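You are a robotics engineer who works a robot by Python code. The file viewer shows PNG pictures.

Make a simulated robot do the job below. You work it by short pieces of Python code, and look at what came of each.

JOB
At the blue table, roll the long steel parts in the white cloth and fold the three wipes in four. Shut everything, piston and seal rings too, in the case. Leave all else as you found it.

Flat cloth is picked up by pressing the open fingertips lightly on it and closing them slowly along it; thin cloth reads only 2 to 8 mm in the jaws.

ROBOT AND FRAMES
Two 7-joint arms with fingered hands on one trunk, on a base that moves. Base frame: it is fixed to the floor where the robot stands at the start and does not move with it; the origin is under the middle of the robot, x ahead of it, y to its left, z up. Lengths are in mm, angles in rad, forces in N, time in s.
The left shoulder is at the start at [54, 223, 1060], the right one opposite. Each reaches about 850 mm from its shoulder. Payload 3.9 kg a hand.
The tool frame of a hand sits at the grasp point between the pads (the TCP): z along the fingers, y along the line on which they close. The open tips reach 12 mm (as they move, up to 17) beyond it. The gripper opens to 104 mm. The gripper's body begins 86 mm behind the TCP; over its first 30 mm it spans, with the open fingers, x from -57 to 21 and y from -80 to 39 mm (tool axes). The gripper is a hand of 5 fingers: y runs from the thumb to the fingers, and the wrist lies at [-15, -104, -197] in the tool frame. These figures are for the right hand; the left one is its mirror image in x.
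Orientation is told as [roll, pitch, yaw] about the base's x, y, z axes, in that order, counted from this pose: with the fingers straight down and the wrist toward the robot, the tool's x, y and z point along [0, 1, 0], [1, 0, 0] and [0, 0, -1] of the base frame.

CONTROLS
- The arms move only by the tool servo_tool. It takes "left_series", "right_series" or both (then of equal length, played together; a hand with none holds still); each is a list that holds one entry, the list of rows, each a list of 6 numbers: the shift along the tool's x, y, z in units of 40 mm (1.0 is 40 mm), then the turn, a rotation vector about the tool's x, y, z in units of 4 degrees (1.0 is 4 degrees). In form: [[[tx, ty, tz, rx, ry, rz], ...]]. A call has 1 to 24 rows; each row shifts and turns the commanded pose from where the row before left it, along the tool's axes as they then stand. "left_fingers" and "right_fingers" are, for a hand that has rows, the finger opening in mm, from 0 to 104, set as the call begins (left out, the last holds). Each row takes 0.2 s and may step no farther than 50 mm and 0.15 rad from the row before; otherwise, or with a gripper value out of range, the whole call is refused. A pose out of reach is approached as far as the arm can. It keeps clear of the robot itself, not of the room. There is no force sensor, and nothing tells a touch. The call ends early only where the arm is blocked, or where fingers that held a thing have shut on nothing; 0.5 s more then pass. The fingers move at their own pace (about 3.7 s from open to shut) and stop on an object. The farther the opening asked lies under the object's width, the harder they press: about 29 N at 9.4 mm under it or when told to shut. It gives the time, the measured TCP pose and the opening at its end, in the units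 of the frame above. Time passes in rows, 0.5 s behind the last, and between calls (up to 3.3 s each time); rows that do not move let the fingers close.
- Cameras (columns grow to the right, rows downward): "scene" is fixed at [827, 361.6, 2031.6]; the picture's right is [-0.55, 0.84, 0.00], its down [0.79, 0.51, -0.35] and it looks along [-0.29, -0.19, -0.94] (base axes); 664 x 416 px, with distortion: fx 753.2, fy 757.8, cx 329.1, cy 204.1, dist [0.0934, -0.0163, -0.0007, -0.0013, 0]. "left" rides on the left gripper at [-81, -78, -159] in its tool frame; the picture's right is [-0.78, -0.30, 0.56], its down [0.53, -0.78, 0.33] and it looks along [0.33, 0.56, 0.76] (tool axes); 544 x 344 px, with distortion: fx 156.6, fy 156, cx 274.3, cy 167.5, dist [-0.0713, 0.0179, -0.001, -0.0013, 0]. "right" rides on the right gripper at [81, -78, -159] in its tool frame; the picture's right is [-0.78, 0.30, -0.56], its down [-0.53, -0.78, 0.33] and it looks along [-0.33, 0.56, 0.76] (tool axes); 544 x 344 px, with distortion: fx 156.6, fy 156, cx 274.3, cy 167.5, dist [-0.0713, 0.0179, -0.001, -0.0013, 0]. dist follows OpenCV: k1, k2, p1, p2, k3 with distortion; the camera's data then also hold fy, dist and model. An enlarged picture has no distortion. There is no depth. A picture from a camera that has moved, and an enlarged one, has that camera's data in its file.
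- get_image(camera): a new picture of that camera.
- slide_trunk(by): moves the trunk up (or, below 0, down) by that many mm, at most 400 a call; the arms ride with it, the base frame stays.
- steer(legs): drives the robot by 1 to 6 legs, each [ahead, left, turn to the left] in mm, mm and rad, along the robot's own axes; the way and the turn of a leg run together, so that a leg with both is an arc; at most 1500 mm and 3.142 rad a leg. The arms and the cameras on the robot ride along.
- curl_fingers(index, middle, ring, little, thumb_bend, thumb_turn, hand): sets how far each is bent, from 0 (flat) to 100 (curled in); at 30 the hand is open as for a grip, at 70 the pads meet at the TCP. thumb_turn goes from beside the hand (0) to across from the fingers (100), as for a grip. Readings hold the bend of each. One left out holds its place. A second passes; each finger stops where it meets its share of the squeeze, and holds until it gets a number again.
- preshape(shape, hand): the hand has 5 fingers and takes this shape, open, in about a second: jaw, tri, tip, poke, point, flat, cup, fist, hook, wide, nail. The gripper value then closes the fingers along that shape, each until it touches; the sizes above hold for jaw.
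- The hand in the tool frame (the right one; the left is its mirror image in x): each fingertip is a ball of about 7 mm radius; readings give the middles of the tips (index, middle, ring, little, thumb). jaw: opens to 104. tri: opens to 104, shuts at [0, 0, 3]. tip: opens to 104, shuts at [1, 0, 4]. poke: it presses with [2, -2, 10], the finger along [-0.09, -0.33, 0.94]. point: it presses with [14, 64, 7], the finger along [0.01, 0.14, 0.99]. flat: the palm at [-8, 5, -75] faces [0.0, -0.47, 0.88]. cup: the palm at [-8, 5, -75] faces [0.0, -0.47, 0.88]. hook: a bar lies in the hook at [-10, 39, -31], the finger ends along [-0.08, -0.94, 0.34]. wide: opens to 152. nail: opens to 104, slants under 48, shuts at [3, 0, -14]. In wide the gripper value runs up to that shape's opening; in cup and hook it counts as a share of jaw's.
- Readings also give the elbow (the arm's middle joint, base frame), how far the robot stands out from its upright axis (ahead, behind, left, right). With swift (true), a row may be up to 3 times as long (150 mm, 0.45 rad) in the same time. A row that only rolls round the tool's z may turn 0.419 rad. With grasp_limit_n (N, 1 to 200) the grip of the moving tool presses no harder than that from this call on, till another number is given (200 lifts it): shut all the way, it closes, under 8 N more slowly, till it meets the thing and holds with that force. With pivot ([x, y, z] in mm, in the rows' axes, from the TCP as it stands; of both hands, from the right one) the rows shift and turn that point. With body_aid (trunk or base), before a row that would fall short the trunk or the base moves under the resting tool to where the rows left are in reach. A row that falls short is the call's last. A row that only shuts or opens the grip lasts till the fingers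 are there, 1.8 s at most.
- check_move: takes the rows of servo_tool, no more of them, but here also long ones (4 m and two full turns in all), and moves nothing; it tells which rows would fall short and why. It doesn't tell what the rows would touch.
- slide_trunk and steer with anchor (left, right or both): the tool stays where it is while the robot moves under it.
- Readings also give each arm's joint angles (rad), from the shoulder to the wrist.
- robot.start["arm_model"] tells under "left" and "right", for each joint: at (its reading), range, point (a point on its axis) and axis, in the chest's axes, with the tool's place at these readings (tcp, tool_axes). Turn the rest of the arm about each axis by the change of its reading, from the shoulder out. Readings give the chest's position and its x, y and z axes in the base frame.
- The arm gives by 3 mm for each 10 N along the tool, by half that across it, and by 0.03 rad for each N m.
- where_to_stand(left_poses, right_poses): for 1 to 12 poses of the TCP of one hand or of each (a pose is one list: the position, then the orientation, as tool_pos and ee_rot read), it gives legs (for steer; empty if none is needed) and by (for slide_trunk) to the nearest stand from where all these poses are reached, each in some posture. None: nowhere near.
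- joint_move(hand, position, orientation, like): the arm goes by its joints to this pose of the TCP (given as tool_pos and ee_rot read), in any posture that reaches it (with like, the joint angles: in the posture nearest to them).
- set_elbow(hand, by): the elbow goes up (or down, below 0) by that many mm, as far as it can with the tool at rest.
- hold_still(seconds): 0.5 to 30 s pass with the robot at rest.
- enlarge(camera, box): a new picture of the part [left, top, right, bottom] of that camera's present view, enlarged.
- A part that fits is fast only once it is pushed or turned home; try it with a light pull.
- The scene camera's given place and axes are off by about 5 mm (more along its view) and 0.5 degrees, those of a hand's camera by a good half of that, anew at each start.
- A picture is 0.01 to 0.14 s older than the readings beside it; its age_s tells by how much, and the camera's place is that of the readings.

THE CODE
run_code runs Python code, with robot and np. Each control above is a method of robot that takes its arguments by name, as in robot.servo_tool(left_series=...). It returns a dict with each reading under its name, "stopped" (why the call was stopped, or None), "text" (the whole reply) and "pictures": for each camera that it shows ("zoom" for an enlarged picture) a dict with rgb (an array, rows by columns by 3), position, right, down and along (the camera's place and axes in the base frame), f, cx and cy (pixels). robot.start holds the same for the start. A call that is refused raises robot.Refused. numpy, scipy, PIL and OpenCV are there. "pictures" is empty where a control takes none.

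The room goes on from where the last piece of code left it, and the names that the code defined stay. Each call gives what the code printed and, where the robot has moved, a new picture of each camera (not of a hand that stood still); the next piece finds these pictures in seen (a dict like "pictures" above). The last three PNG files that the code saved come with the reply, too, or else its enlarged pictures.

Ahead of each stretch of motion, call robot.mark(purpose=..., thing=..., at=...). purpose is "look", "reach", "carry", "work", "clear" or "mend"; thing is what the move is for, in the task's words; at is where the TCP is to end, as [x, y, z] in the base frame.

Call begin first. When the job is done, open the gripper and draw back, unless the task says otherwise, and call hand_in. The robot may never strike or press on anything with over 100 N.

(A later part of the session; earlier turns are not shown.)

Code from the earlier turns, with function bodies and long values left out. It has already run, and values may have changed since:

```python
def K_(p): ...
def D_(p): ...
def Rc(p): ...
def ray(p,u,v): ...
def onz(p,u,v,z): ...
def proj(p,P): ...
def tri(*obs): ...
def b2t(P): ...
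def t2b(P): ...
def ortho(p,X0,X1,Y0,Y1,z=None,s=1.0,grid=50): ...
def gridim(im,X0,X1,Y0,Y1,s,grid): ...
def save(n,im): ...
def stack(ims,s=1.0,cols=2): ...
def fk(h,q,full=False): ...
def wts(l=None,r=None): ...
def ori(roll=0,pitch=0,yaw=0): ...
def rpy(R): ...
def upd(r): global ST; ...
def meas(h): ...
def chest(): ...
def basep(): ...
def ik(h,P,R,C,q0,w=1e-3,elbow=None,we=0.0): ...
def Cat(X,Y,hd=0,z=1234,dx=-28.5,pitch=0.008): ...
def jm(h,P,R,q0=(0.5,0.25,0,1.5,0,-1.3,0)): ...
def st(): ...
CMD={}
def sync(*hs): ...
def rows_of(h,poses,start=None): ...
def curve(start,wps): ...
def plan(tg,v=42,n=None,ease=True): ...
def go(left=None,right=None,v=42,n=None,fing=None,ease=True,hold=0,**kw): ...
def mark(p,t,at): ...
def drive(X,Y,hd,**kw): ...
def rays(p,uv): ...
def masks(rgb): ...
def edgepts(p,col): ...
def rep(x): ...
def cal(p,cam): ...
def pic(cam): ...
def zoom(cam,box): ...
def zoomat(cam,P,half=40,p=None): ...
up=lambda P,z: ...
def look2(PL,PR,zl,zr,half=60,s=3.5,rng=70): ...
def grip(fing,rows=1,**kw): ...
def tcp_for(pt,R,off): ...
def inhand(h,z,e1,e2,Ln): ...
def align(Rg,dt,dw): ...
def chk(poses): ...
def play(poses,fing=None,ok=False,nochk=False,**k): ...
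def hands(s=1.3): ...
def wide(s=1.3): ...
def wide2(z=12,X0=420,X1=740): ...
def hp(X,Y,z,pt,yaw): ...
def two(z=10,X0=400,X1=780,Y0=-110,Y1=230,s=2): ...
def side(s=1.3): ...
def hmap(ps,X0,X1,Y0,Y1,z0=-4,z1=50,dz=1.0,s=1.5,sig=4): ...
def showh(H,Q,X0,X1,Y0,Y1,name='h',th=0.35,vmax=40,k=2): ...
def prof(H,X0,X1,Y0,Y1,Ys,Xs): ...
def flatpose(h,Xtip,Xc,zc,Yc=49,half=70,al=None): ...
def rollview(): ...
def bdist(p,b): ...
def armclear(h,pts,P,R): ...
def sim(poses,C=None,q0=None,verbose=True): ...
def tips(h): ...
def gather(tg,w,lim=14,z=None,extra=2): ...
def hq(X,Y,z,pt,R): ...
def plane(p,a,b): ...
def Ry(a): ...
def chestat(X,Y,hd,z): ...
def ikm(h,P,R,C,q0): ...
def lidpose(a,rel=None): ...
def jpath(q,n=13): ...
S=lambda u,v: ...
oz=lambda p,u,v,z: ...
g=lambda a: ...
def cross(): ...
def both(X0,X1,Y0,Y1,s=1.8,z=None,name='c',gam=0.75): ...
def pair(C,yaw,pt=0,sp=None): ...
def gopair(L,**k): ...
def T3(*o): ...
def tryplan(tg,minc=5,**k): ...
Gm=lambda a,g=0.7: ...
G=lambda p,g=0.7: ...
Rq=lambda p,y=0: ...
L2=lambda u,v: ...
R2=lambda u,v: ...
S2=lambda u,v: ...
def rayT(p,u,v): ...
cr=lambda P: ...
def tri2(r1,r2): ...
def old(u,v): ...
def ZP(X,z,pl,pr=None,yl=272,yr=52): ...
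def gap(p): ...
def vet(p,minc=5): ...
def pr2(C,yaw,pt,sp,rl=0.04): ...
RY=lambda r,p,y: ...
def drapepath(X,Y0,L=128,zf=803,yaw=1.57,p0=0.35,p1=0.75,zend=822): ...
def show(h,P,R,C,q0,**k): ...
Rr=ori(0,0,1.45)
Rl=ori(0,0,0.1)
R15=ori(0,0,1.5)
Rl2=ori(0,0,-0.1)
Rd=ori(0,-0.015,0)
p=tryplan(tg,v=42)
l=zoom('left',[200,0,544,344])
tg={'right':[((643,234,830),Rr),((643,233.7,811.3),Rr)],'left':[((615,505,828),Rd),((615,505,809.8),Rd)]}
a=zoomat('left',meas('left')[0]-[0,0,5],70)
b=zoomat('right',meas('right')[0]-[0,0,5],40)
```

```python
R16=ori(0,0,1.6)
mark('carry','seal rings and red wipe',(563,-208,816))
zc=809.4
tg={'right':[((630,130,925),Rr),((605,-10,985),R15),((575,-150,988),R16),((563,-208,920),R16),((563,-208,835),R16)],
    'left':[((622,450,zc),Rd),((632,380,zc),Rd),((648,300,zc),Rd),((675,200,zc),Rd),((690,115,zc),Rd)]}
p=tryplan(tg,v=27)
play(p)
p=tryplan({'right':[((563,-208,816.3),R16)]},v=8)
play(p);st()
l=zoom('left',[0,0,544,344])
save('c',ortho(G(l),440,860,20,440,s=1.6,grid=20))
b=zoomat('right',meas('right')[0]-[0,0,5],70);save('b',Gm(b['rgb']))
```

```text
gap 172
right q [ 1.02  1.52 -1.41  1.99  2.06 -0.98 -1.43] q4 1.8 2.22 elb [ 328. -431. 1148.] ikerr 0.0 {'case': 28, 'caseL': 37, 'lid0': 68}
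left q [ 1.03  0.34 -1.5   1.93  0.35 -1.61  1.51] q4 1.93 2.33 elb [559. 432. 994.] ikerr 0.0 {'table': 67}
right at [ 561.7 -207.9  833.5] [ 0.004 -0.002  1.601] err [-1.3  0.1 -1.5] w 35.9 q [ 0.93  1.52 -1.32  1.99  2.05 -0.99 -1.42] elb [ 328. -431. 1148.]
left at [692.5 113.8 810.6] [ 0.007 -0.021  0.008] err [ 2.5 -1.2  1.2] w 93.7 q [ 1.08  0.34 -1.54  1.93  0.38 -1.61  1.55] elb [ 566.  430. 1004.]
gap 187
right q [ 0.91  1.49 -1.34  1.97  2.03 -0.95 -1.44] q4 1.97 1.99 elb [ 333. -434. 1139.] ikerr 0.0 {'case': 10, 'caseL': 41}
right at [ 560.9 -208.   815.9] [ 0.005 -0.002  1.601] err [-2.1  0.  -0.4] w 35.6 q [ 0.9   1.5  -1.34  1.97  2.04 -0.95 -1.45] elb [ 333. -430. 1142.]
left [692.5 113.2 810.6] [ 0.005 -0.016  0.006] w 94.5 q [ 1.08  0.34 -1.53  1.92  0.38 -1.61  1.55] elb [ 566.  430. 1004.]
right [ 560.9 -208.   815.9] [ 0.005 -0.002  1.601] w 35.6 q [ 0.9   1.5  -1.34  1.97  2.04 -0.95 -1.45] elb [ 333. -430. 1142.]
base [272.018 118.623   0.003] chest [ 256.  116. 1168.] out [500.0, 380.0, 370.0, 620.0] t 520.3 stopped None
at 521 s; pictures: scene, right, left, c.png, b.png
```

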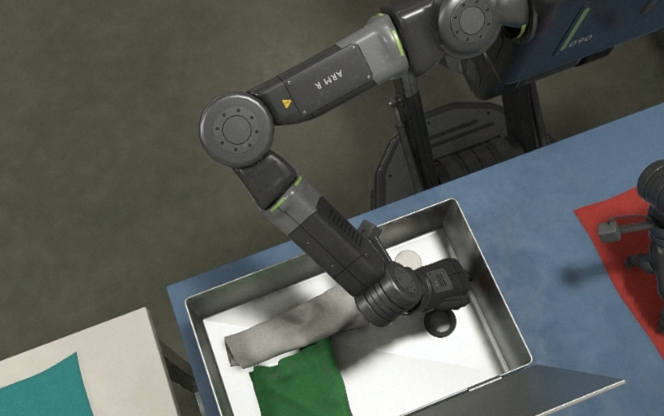

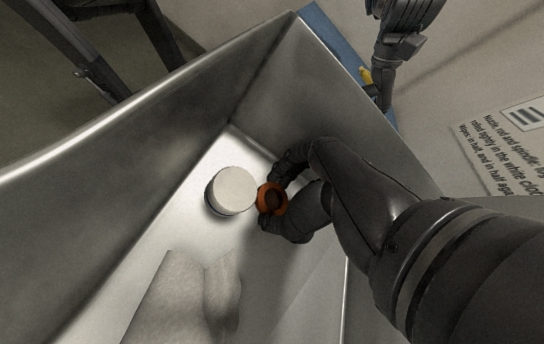

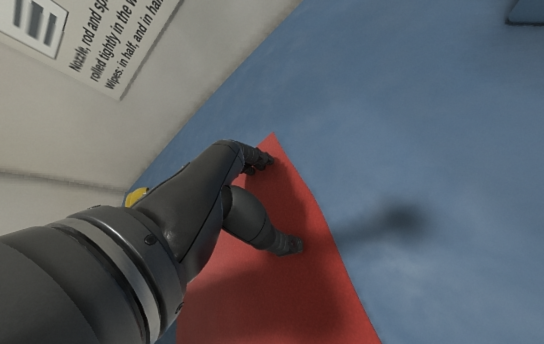

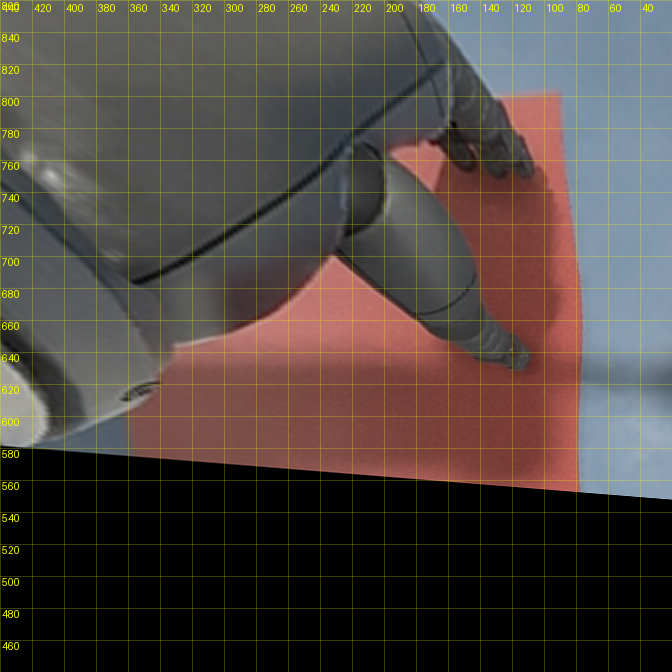

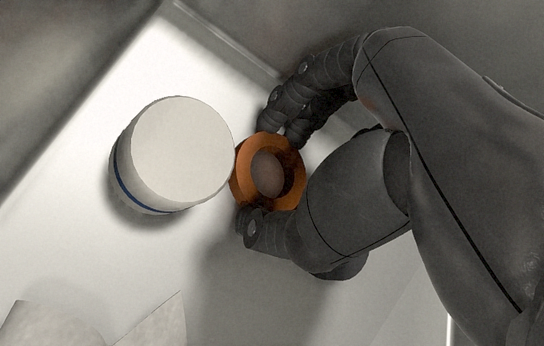

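```python
mark('clear','seal rings',(565,-208,900))
grip({'right':53},rows=2,ok=True)
mark('reach','red wipe',(658,119,865))
Rl0=ori(0.04,0,0);Rr0=ori(0,0,0)
tg={'right':[((566,-208,900),R16),((590,-175,985),ori(0,0,1.45)),((635,-70,985),ori(0,0,0.95)),((660,40,935),ori(0,0,0.35)),((658,117,865),Rr0)],
    'left':[((690,118,850),Rd),((682,190,872),Rd),((670,270,878),Rl0),((661,312,873),Rl0),((658,321,865),Rl0)]}
p=tryplan(tg,v=42)
play(p,fing={'left':52},ok=True)
upd(robot.preshape(shape='jaw',hand='right'));sync();st()
both(480,840,40,400,s=1.7)
save('a',ortho(G(pic('scene')),440,840,-620,300,z=803,s=1.2,grid=50))
```

```text
right at [ 560.9 -208.9  815.8] [ 0.005 -0.002  1.6  ] err [-2.1 -0.9 -0.5] w 52.1 q [ 0.9   1.5  -1.34  1.97  2.04 -0.95 -1.45] elb [ 332. -430. 1142.]
gap 0
Traceback (most recent call last):
  File "code225", line 7, in <module>
    p=tryplan(tg,v=42)
  File "code156", line 3, in tryplan
    return vet(p,minc)
  File "code192", line 13, in vet
    if g<3: raise RuntimeError('hands close')
            ^^^^^^^^^^^^^^^^^^^^^^^^^^^^^^^^^
RuntimeError: hands close
at 523 s; pictures: scene, right
```

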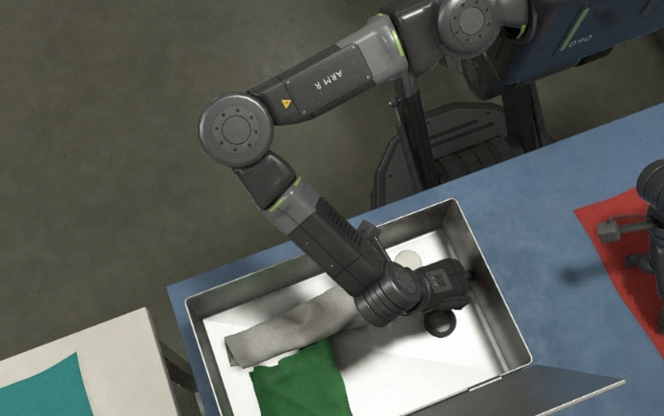

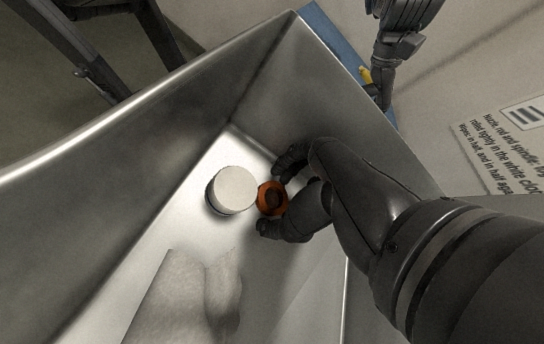

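```python
Rl0=ori(0.02,0,-0.03);Rr0=ori(0,0,0.03)
tg={'right':[((566,-208,900),R16),((590,-175,985),ori(0,0,1.45)),((635,-70,985),ori(0,0,0.95)),((660,40,935),ori(0,0,0.35)),((658,114,865),Rr0)],
    'left':[((690,118,850),Rd),((682,195,872),Rd),((670,280,878),Rl0),((661,318,873),Rl0),((658,324,865),Rl0)]}
p=tryplan(tg,v=42)
play(p,fing={'left':52},ok=True)
upd(robot.preshape(shape='jaw',hand='right'));sync();st()
both(480,840,40,400,s=1.7)
save('a',ortho(G(pic('scene')),440,840,-620,300,z=803,s=1.2,grid=50))
```

```text
gap 14
right q [ 1.09  0.35 -1.43  2.11  0.46 -1.78  1.51] q4 2.01 2.34 elb [ 569. -202. 1010.] ikerr 0.0 {'case': 36, 'caseL': 11}
left q [ 1.09  1.09 -1.41  2.35  0.56 -1.34  1.31] q4 1.96 2.35 elb [ 442.  619. 1086.] ikerr 0.0 {}
right at [656.8 114.5 864.4] [0.    0.009 0.031] err [-1.2  0.5 -0.6] w 52.7 q [ 1.16  0.37 -1.49  2.13  0.51 -1.75  1.57] elb [ 577. -205. 1029.]
left at [659.1 324.3 864.2] [ 0.026 -0.002 -0.02 ] err [ 1.1  0.3 -0.8] w 51.6 q [ 1.08  1.06 -1.4   2.36  0.55 -1.38  1.32] elb [ 448.  619. 1079.]
left [659.1 324.2 864.2] [ 0.026 -0.002 -0.02 ] w 51.6 q [ 1.08  1.06 -1.4   2.36  0.55 -1.38  1.32] elb [ 448.  619. 1079.]
right [656.8 114.6 864.3] [-0.     0.009  0.032] w 98.3 q [ 1.15  0.37 -1.49  2.13  0.51 -1.75  1.57] elb [ 577. -205. 1028.]
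base [272.018 118.623   0.003] chest [ 257.  120. 1167.] out [460.0, 380.0, 570.0, 380.0] t 530.4 stopped None
at 530 s; pictures: scene, right, left, c.png, a.png
```

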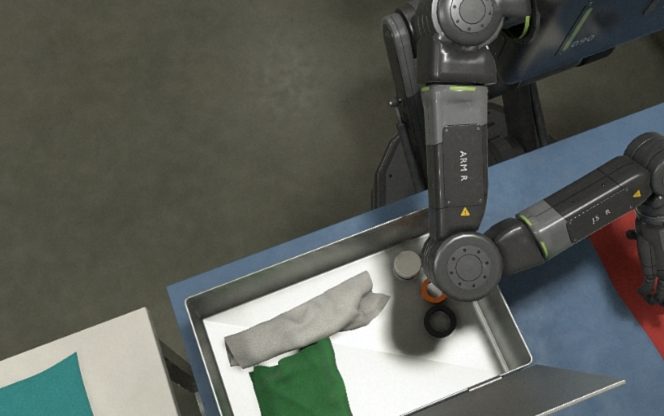

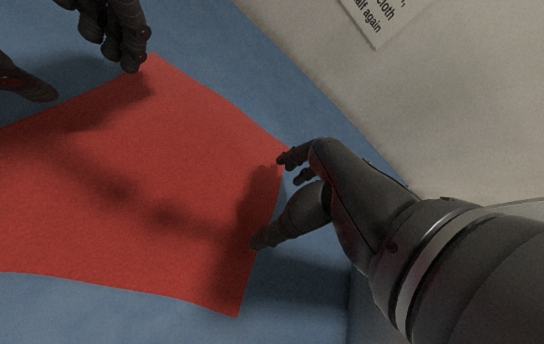

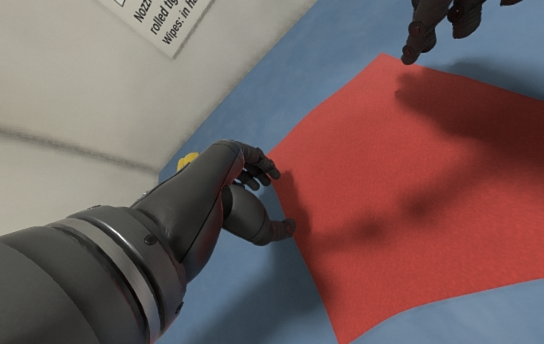

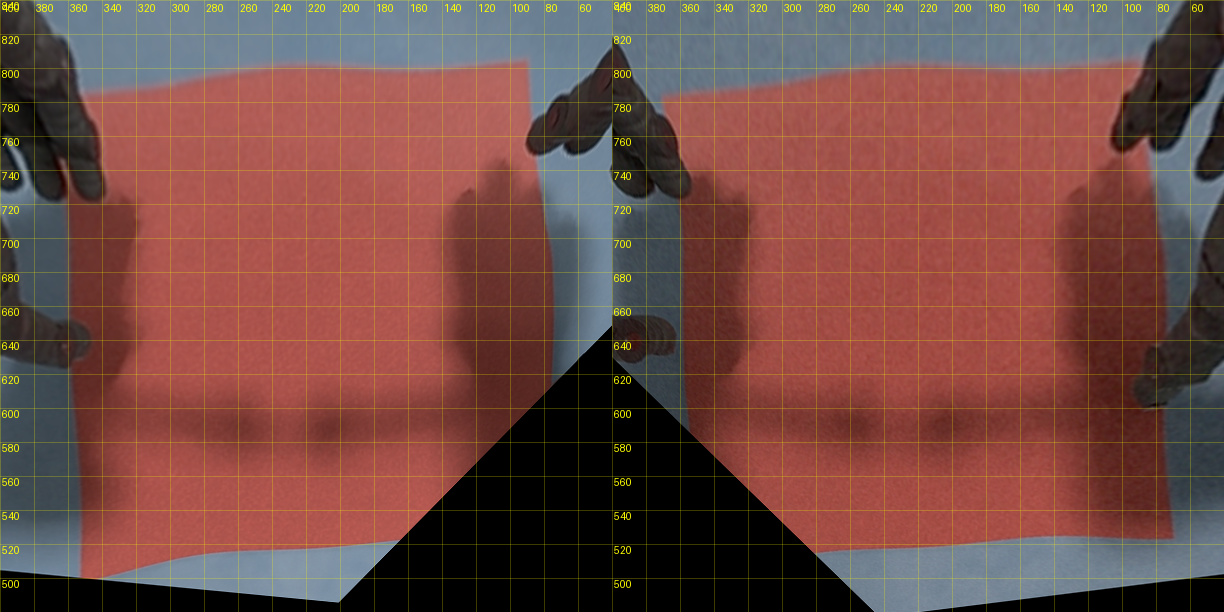

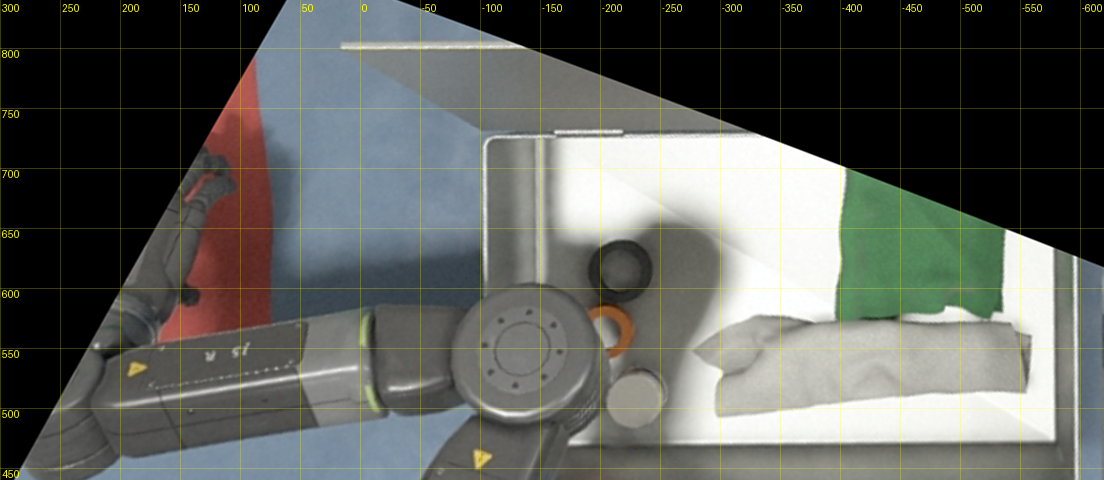

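```python
mark('reach','red wipe',(664,115,810))
upd(robot.set_elbow(hand='right',by=60));sync();st()
RlP=ori(0.02,0,0.04);RrP=ori(0,0,0.10)
PL=np.array([645.5,324,809.8]);PR=np.array([664,115,809.8])
tg={'right':[(PR+[0,0,25],RrP),(PR,RrP)],'left':[(PL+[0,0,25],RlP),(PL,RlP)]}
p=tryplan(tg,v=7.5)
play(p,fing={'right':52,'left':52});st()
print(tips('left'),tips('right'))
```

```text
left [659.1 324.3 863.8] [ 0.026 -0.002 -0.02 ] w 51.6 q [ 1.11  1.07 -1.43  2.36  0.55 -1.37  1.33] elb [ 450.  618. 1083.]
right [657.1 114.5 864.2] [0.    0.007 0.031] w 98.6 q [ 1.36  0.37 -1.69  2.13  0.63 -1.64  1.75] elb [ 598. -204. 1085.]
base [272.018 118.623   0.003] chest [ 257.  120. 1167.] out [460.0, 380.0, 570.0, 380.0] t 531.2 stopped None
gap 12
right q [ 1.28  0.38 -1.79  2.04  0.49 -1.49  1.71] q4 2.04 2.11 elb [ 590. -207. 1060.] ikerr 0.0 {'table': 67, 'caseL': 56, 'lid1': 67}
left q [ 0.98  1.04 -1.5   2.31  0.36 -1.34  1.45] q4 2.31 2.37 elb [ 443.  613. 1059.] ikerr 0.0 {'table': 68}
right at [664.1 115.4 812.2] [ 0.005 -0.003  0.099] err [0.1 0.4 2.4] w 51.8 q [ 1.27  0.39 -1.77  2.05  0.48 -1.49  1.7 ] elb [ 588. -210. 1058.]
left at [645.2 324.3 812.1] [ 0.023 -0.005  0.034] err [-0.3  0.3  2.3] w 51.6 q [ 0.97  1.04 -1.48  2.32  0.36 -1.35  1.44] elb [ 443.  614. 1057.]
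left [645.2 324.3 812.1] [ 0.023 -0.005  0.034] w 51.6 q [ 0.97  1.04 -1.48  2.32  0.36 -1.35  1.44] elb [ 443.  614. 1057.]
right [664.1 115.4 812.2] [ 0.005 -0.003  0.099] w 51.8 q [ 1.27  0.39 -1.77  2.05  0.48 -1.49  1.7 ] elb [ 588. -210. 1058.]
base [272.018 118.623   0.003] chest [ 256.  119. 1167.] out [460.0, 380.0, 560.0, 390.0] t 533.5 stopped None
[[678.5 320.3 808.1]
 [677.2 335.7 807.7]
 [677.4 352.6 812.9]
 [679.5 367.6 825.9]
 [611.4 323.3 809.1]] [[694.8 124.6 807.6]
 [698.3 107.2 808. ]
 [700.   92.2 812.5]
 [704.8  76.1 823.9]
 [630.6 111.9 809.2]]
at 533 s; pictures: scene, right, left
```

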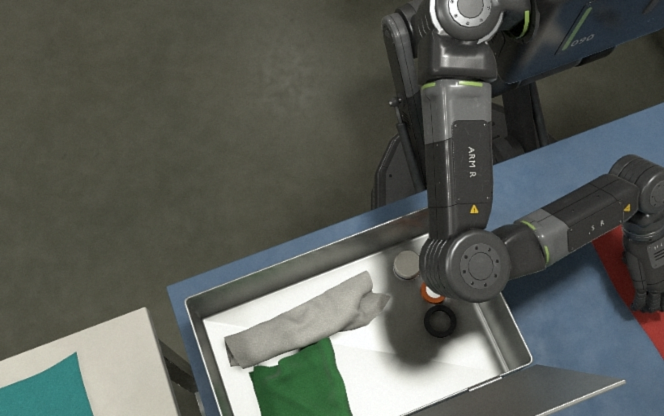

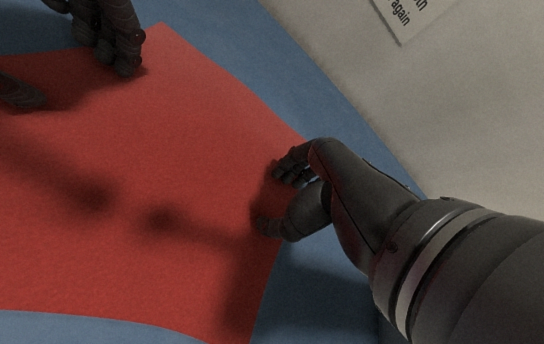

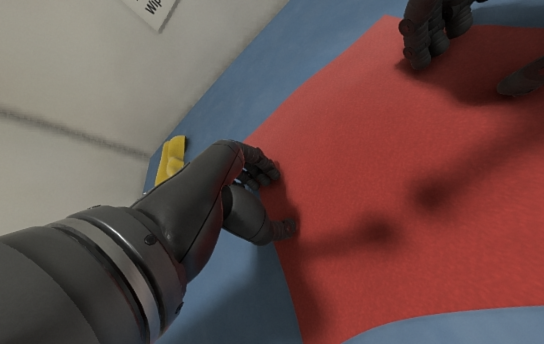

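```python
RlP=ori(0.02,-0.012,0.04);RrP=ori(0,-0.012,0.10)
play({'right':[(PR+[0,0,0.3],RrP)]*3,'left':[(PL+[0,0,0.3],RlP)]*3},fing={'right':0,'left':0},grasp_limit_n=14,ok=True);st()
both(480,840,40,400,s=1.7);cross()
```

```text
right at [663.7 115.6 812.6] [ 0.002 -0.009  0.099] err [-0.3  0.6  2.5] w 30.5 q [ 1.27  0.39 -1.77  2.05  0.48 -1.5   1.7 ] elb [ 588. -209. 1057.]
left at [644.5 323.1 812.4] [ 0.021 -0.005  0.032] err [-1.  -0.9  2.3] w 32.1 q [ 0.97  1.03 -1.48  2.32  0.36 -1.35  1.44] elb [ 443.  614. 1057.]
left [644.5 323.1 812.4] [ 0.021 -0.005  0.032] w 32.1 q [ 0.97  1.03 -1.48  2.32  0.36 -1.35  1.44] elb [ 443.  614. 1057.]
right [663.7 115.6 812.6] [ 0.002 -0.009  0.099] w 30.5 q [ 1.27  0.39 -1.77  2.05  0.48 -1.5   1.7 ] elb [ 588. -209. 1057.]
base [272.018 118.623   0.003] chest [ 256.  119. 1167.] out [450.0, 380.0, 560.0, 390.0] t 534.6 stopped None
at 535 s; pictures: scene, right, left, c.png, b.png
```

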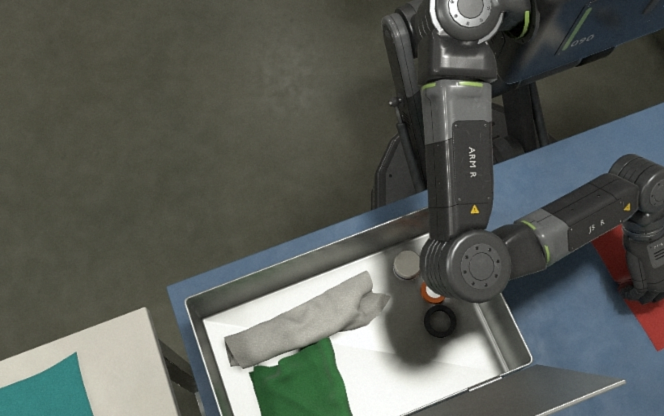

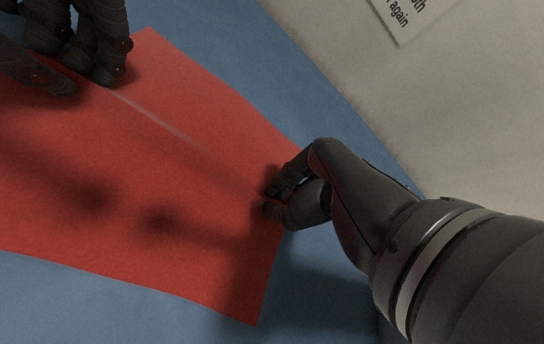

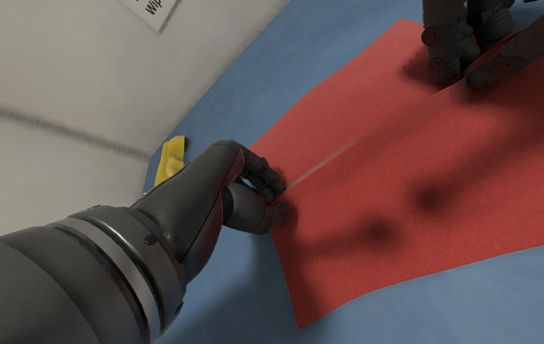

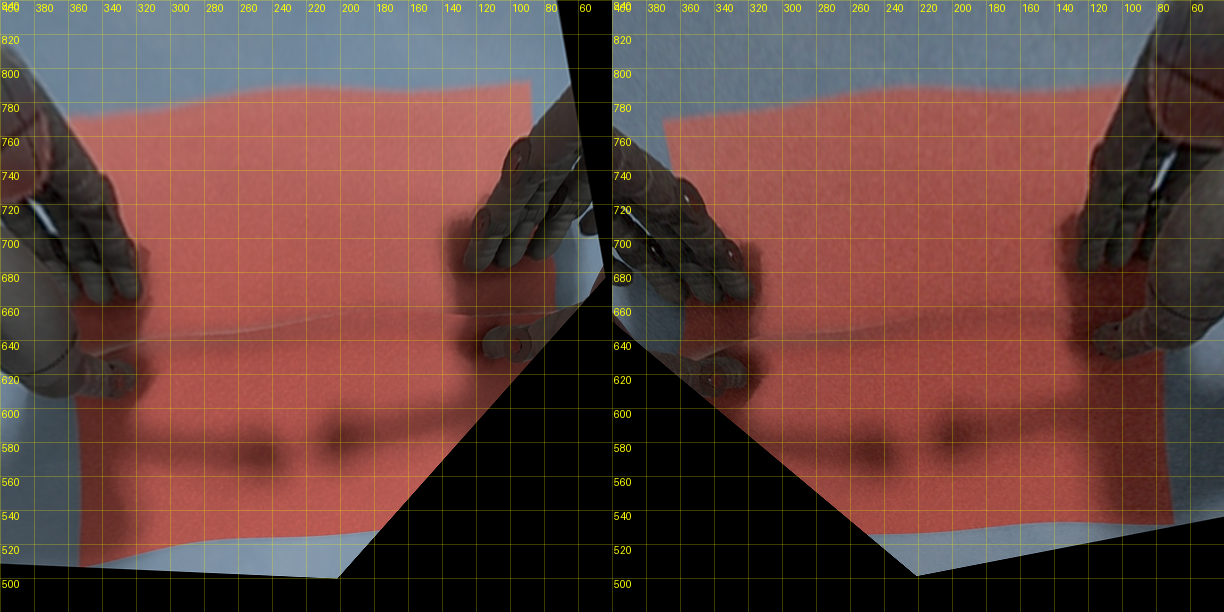

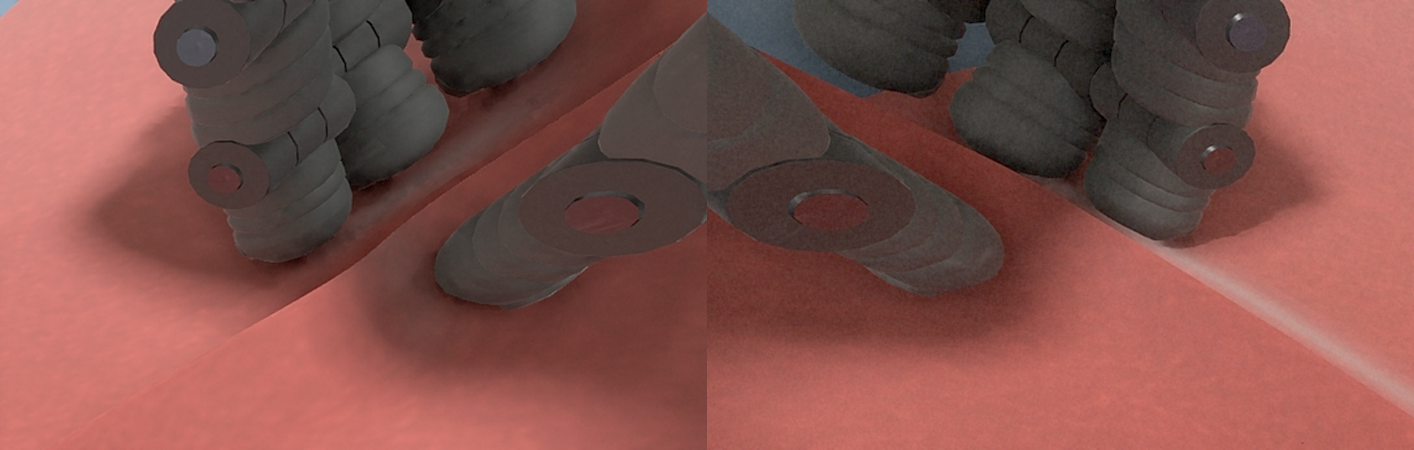

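```python
grip({'right':0,'left':0},rows=1,grasp_limit_n=14,ok=True);st()
both(480,840,40,400,s=1.7);cross()
```

```text
right at [663.2 115.7 813.3] [ 0.004 -0.012  0.1  ] err [-0.8  0.7  3.2] w 0.0 q [ 1.29  0.38 -1.78  2.05  0.48 -1.49  1.71] elb [ 589. -209. 1060.]
left at [645.  323.4 813.5] [ 0.017 -0.01   0.032] err [-0.5 -0.6  3.4] w 0.0 q [ 0.97  1.04 -1.48  2.32  0.35 -1.35  1.44] elb [ 442.  614. 1057.]
left [645.  323.4 813.5] [ 0.017 -0.01   0.032] w 0.0 q [ 0.97  1.04 -1.48  2.32  0.35 -1.35  1.44] elb [ 442.  614. 1057.]
right [663.2 115.7 813.3] [ 0.004 -0.012  0.1  ] w 0.0 q [ 1.29  0.38 -1.78  2.05  0.48 -1.49  1.71] elb [ 589. -209. 1060.]
base [271.96  118.704   0.003] chest [ 256.  120. 1166.] out [440.0, 380.0, 560.0, 390.0] t 537.0 stopped None
at 537 s; pictures: scene, right, left, c.png, b.png
```

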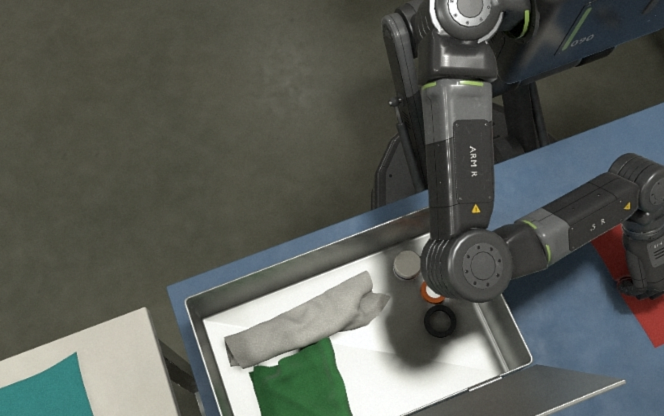

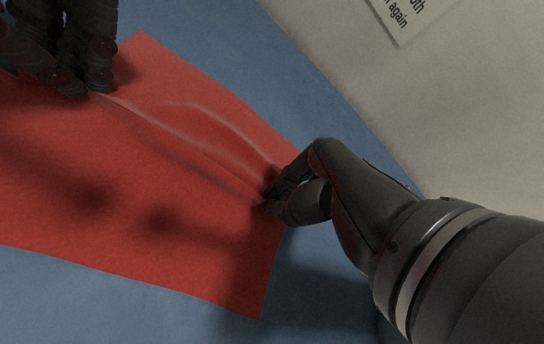

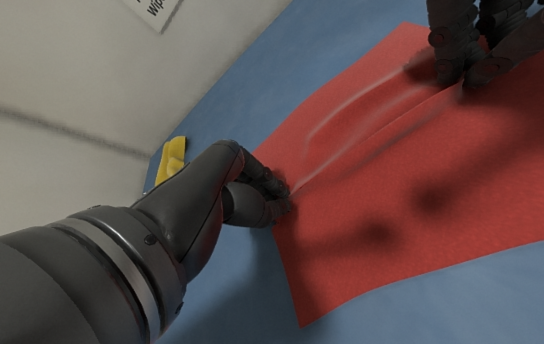

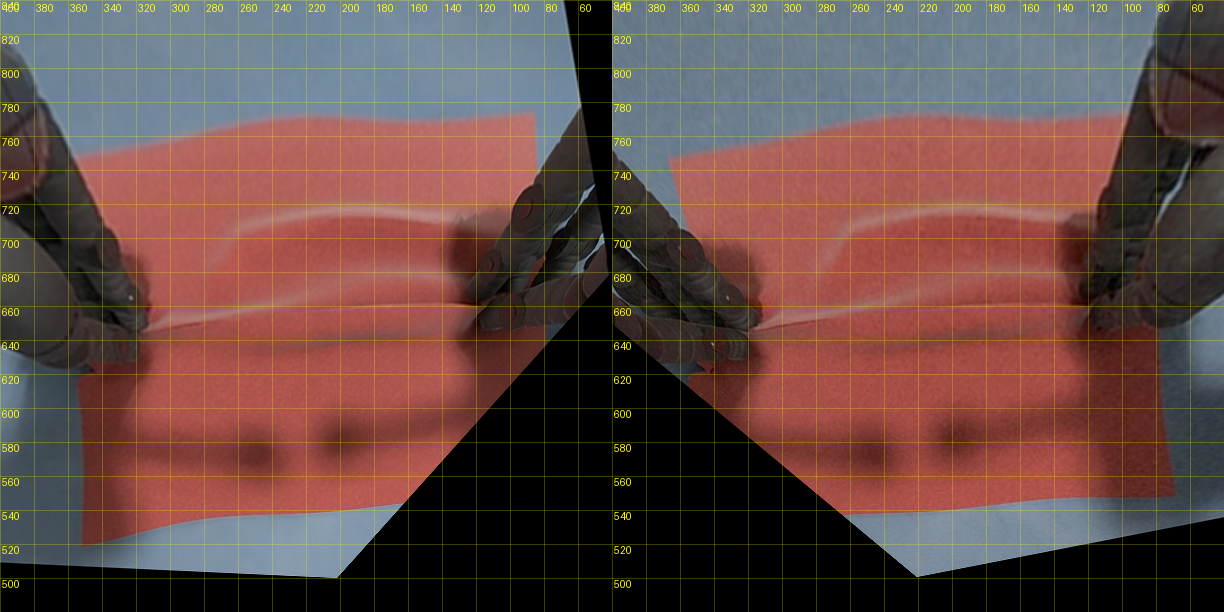

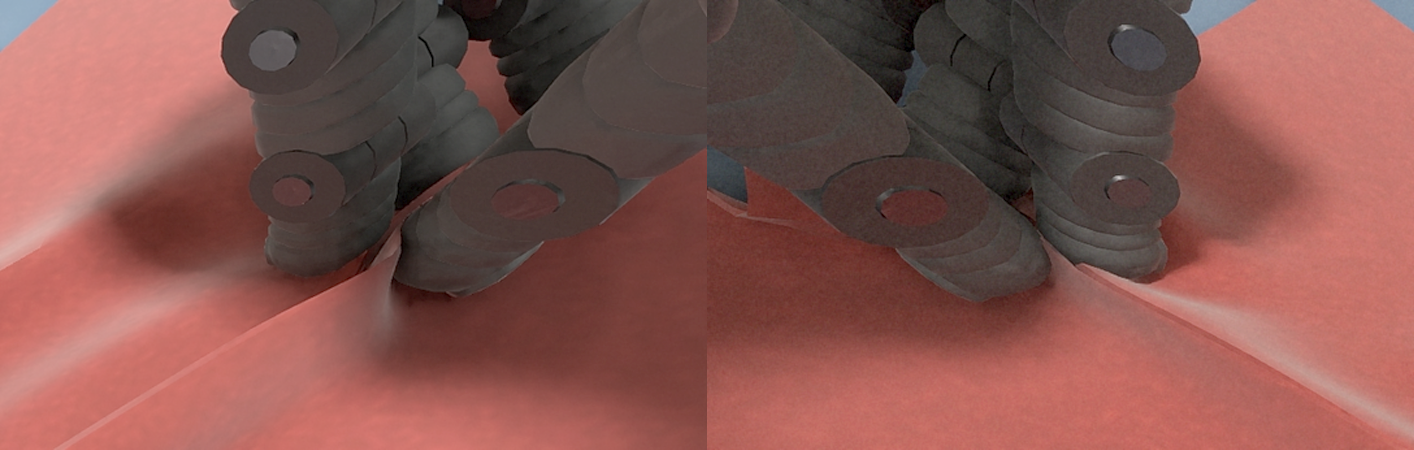

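```python
mark('work','red wipe',(650,112,975))
tg={'right':[((663,114,880),RrP),((655,113,975),ori(0,0.15,0.06))],'left':[((646,324,880),RlP),((650,324,975),ori(0.02,0.15,0.0))]}
p=tryplan(tg,v=22)
play(p);st()
l=zoom('left',[230,0,544,344]);r=zoom('right',[0,0,314,344])
save('b',Gm(np.array(stack([l['rgb'],r['rgb']],1.5,2))))
```

```text
gap 13
right q [ 1.55  0.37 -1.44  2.1   1.08 -1.72  1.59] q4 2.06 2.14 elb [ 607. -206. 1149.] ikerr 0.0 {'caseL': 61, 'lid1': 69}
left q [ 1.37  1.04 -1.21  2.34  1.1  -1.62  1.21] q4 2.34 2.42 elb [ 472.  614. 1128.] ikerr 0.0 {}
right at [655.  112.9 974.9] [0.002 0.145 0.058] err [ 0.  -0.1 -0.1] w 0.0 q [ 1.55  0.38 -1.44  2.11  1.07 -1.72  1.6 ] elb [ 608. -207. 1149.]
left at [650.1 323.7 975.6] [ 0.021  0.154 -0.008] err [ 0.1 -0.3  0.6] w 0.0 q [ 1.37  1.03 -1.21  2.35  1.11 -1.63  1.22] elb [ 475.  613. 1128.]
left [650.1 323.7 975.6] [ 0.021  0.154 -0.008] w 0.0 q [ 1.37  1.03 -1.21  2.35  1.11 -1.63  1.22] elb [ 475.  613. 1128.]
right [655.  112.9 974.9] [0.002 0.145 0.058] w 0.0 q [ 1.55  0.38 -1.44  2.11  1.07 -1.72  1.6 ] elb [ 608. -207. 1149.]
base [272.018 118.623   0.003] chest [ 257.  119. 1168.] out [440.0, 380.0, 560.0, 390.0] t 539.2 stopped None
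at 539 s; pictures: scene, right, left, b.png
```

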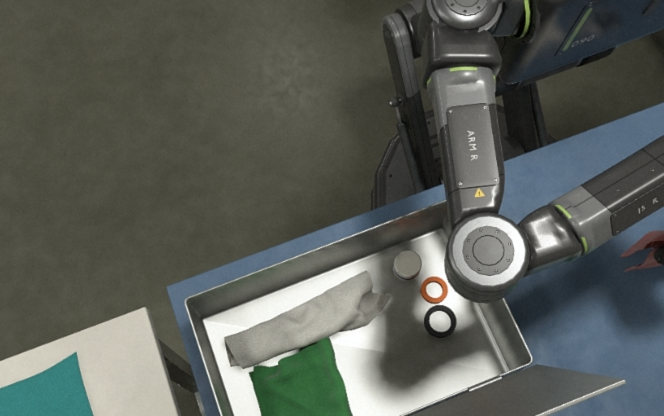

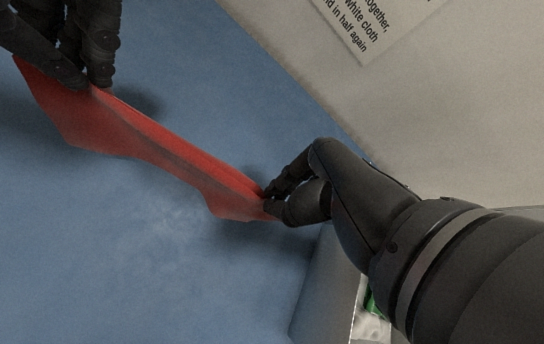

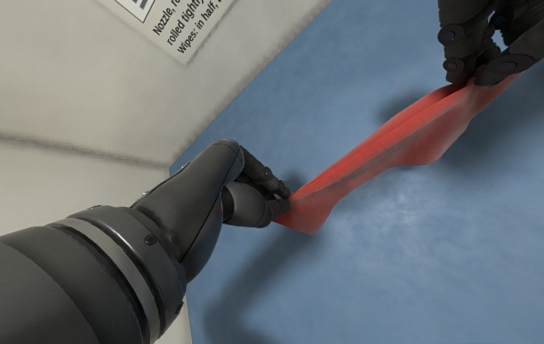

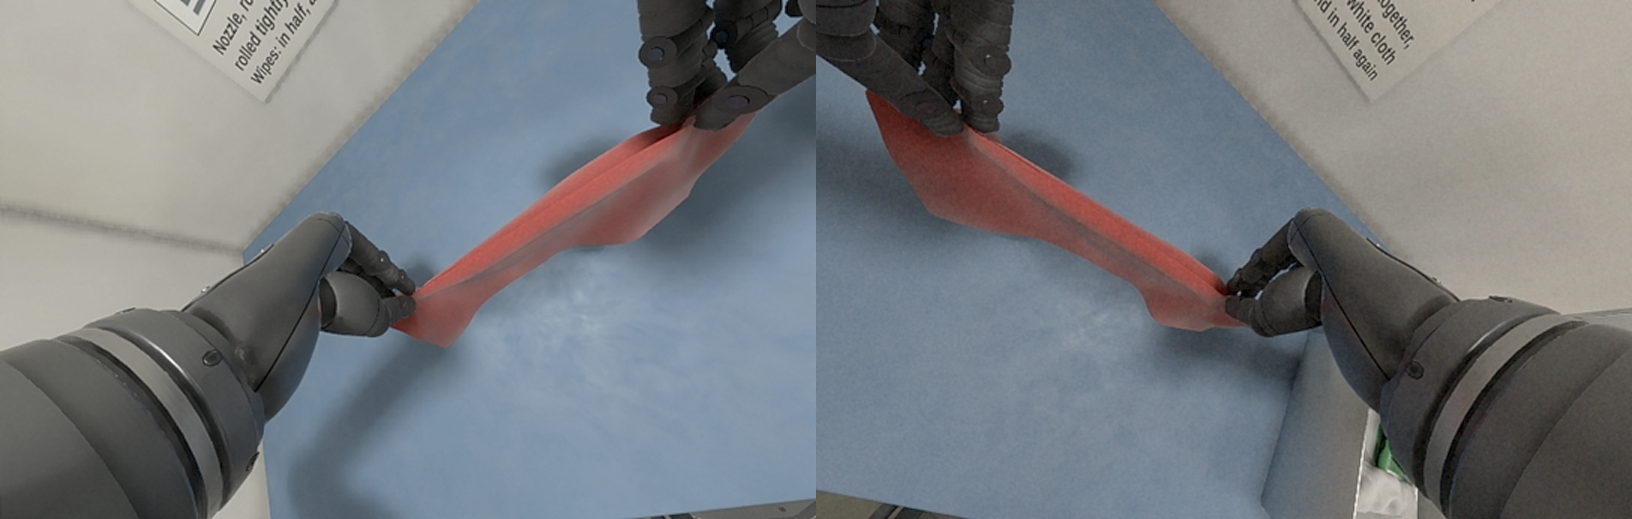

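```python
def drape2(X0,YL,YR,L=126,zf=800,p0=0.3,p1=0.72,zend=818):
    oL=[];oR=[]
    for th in np.radians([0,20,40,60,75,88]):
        s=L*np.sin(th);z=zend+(zf+L-zend)*np.cos(th);pt=p0+(p1-p0)*th/np.radians(88)
        oL.append((np.array([X0+s,YL,z]),ori(0.02,pt,-0.02)));oR.append((np.array([X0+s,YR,z]),ori(0,pt,0.03)))
    return oL,oR
oL,oR=drape2(625,316,104.5)
oL=[((628,320,955),ori(0.02,0.25,-0.01))]+oL;oR=[((630,109,955),ori(0,0.25,0.04))]+oR
oL[1]=(oL[1][0]+[3,0,6],oL[1][1]);oR[1]=(oR[1][0]+[3,0,6],oR[1][1])
mark('work','red wipe',oR[-1][0])
p=tryplan({'left':oL,'right':oR},v=20)
play(p);st()
both(560,820,40,400,s=1.7);cross()
```

```text
gap 8
left q [ 1.24  0.59 -1.35  1.32  1.31 -1.56  0.67] q4 1.32 2.36 elb [ 561.  506. 1068.] ikerr 0.0 {'table': 69}
right q [ 1.32  0.17 -1.47  1.1   1.35 -1.53  0.9 ] q4 1.1 2.12 elb [ 609. -140. 1072.] ikerr 0.0 {'table': 69, 'caseL': 53, 'lid0': 61, 'lid1': 55, 'lid2': 64}
left at [750.5 314.7 821.1] [ 0.014  0.726 -0.027] err [-0.5 -1.3 -0.7] w 0.0 q [ 1.24  0.59 -1.35  1.33  1.31 -1.57  0.68] elb [ 561.  507. 1066.]
right at [751.  104.7 822.2] [0.007 0.716 0.032] err [0.  0.2 0.4] w 0.0 q [ 1.32  0.18 -1.47  1.13  1.34 -1.52  0.92] elb [ 608. -144. 1072.]
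left [750.5 314.7 821.1] [ 0.014  0.726 -0.027] w 0.0 q [ 1.24  0.59 -1.35  1.33  1.31 -1.57  0.68] elb [ 561.  507. 1066.]
right [751.  104.7 822.2] [0.007 0.716 0.032] w 0.0 q [ 1.32  0.18 -1.47  1.13  1.34 -1.52  0.92] elb [ 608. -144. 1072.]
base [272.018 118.623   0.003] chest [ 259.  119. 1167.] out [590.0, 380.0, 460.0, 330.0] t 543.0 stopped None
at 543 s; pictures: scene, right, left, c.png, b.png
```

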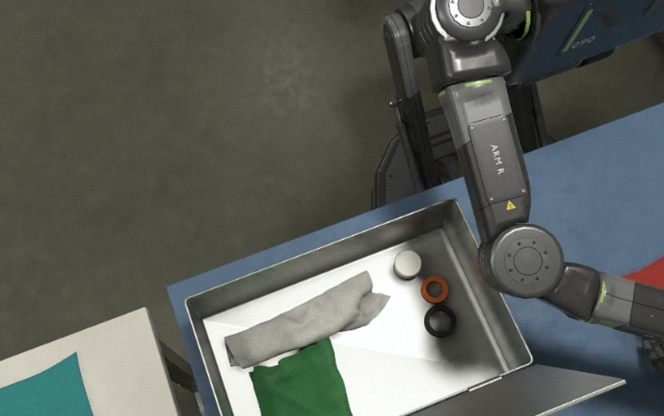

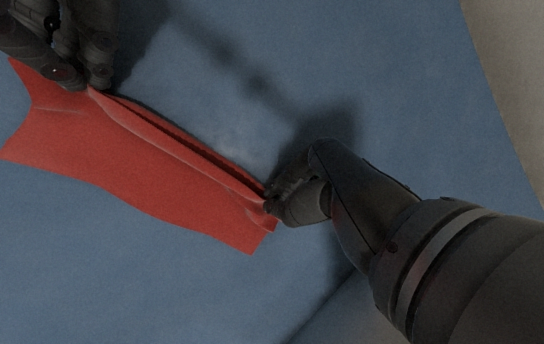

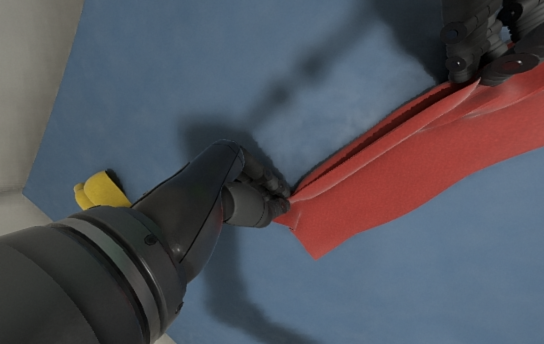

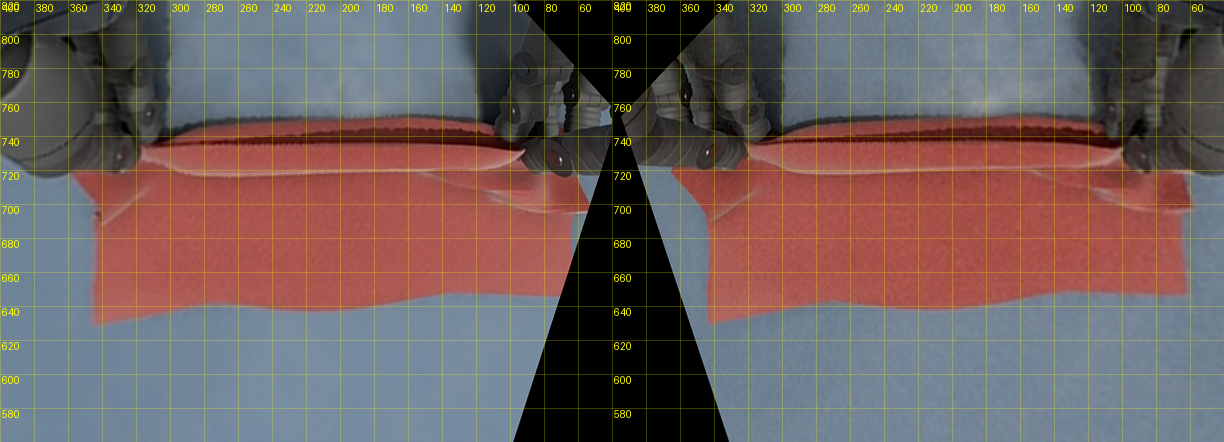

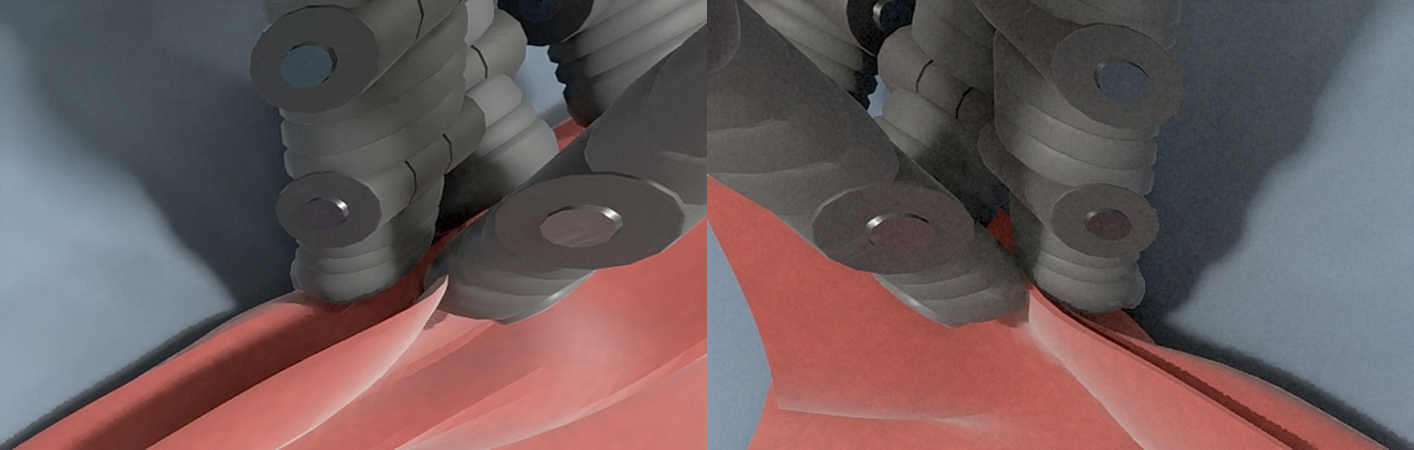

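```python
mark('clear','red wipe',(760,104,830))
PLc,RLc=CMD['left'];PRc,RRc=CMD['right'];PLc=np.array(PLc);PRc=np.array(PRc)
d=[np.array([0.5,0,1.5]),np.array([1,0,3]),np.array([1.5,0,4.5])]
play({'left':[(PLc+x,RLc) for x in d],'right':[(PRc+x,RRc) for x in d]},fing={'left':24,'right':24},ok=True)
grip({'left':24,'right':24},ok=True);st()
print(tips('left'),tips('right'))
both(600,800,40,400,s=1.7);cross()
```

```text
left at [752.6 315.1 825.8] [ 0.016  0.722 -0.025] err [ 0.2 -0.9 -0.5] w 23.5 q [ 1.25  0.59 -1.34  1.32  1.31 -1.58  0.67] elb [ 561.  506. 1068.]
right at [752.5 104.1 826.6] [0.007 0.714 0.032] err [ 0.1 -0.4  0.3] w 25.9 q [ 1.32  0.18 -1.46  1.13  1.34 -1.53  0.92] elb [ 609. -145. 1074.]
left at [752.5 315.1 825.8] [ 0.016  0.723 -0.027] err [ 0.1 -0.9 -0.5] w 23.5 q [ 1.25  0.59 -1.34  1.32  1.31 -1.58  0.67] elb [ 561.  506. 1068.]
right at [752.2 104.3 826.5] [0.007 0.714 0.032] err [-0.2 -0.2  0.2] w 25.9 q [ 1.32  0.18 -1.46  1.13  1.34 -1.53  0.92] elb [ 609. -145. 1074.]
left [752.5 315.1 825.8] [ 0.016  0.723 -0.027] w 23.5 q [ 1.25  0.59 -1.34  1.32  1.31 -1.58  0.67] elb [ 561.  506. 1068.]
right [752.2 104.3 826.5] [0.007 0.714 0.032] w 25.9 q [ 1.32  0.18 -1.46  1.13  1.34 -1.53  0.92] elb [ 609. -145. 1074.]
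base [272.018 118.623   0.003] chest [ 259.  119. 1167.] out [590.0, 380.0, 460.0, 330.0] t 545.0 stopped None
[[764.2 309.1 810.7]
 [764.6 325.6 809.8]
 [767.4 342.8 812.1]
 [778.7 356.7 820.5]
 [735.5 315.6 836.4]] [[763.7 110.2 811.5]
 [765.   94.1 810.4]
 [767.3  76.8 812.6]
 [777.8  62.2 821. ]
 [734.2 104.  837.9]]
at 545 s; pictures: scene, right, left, c.png, b.png
```

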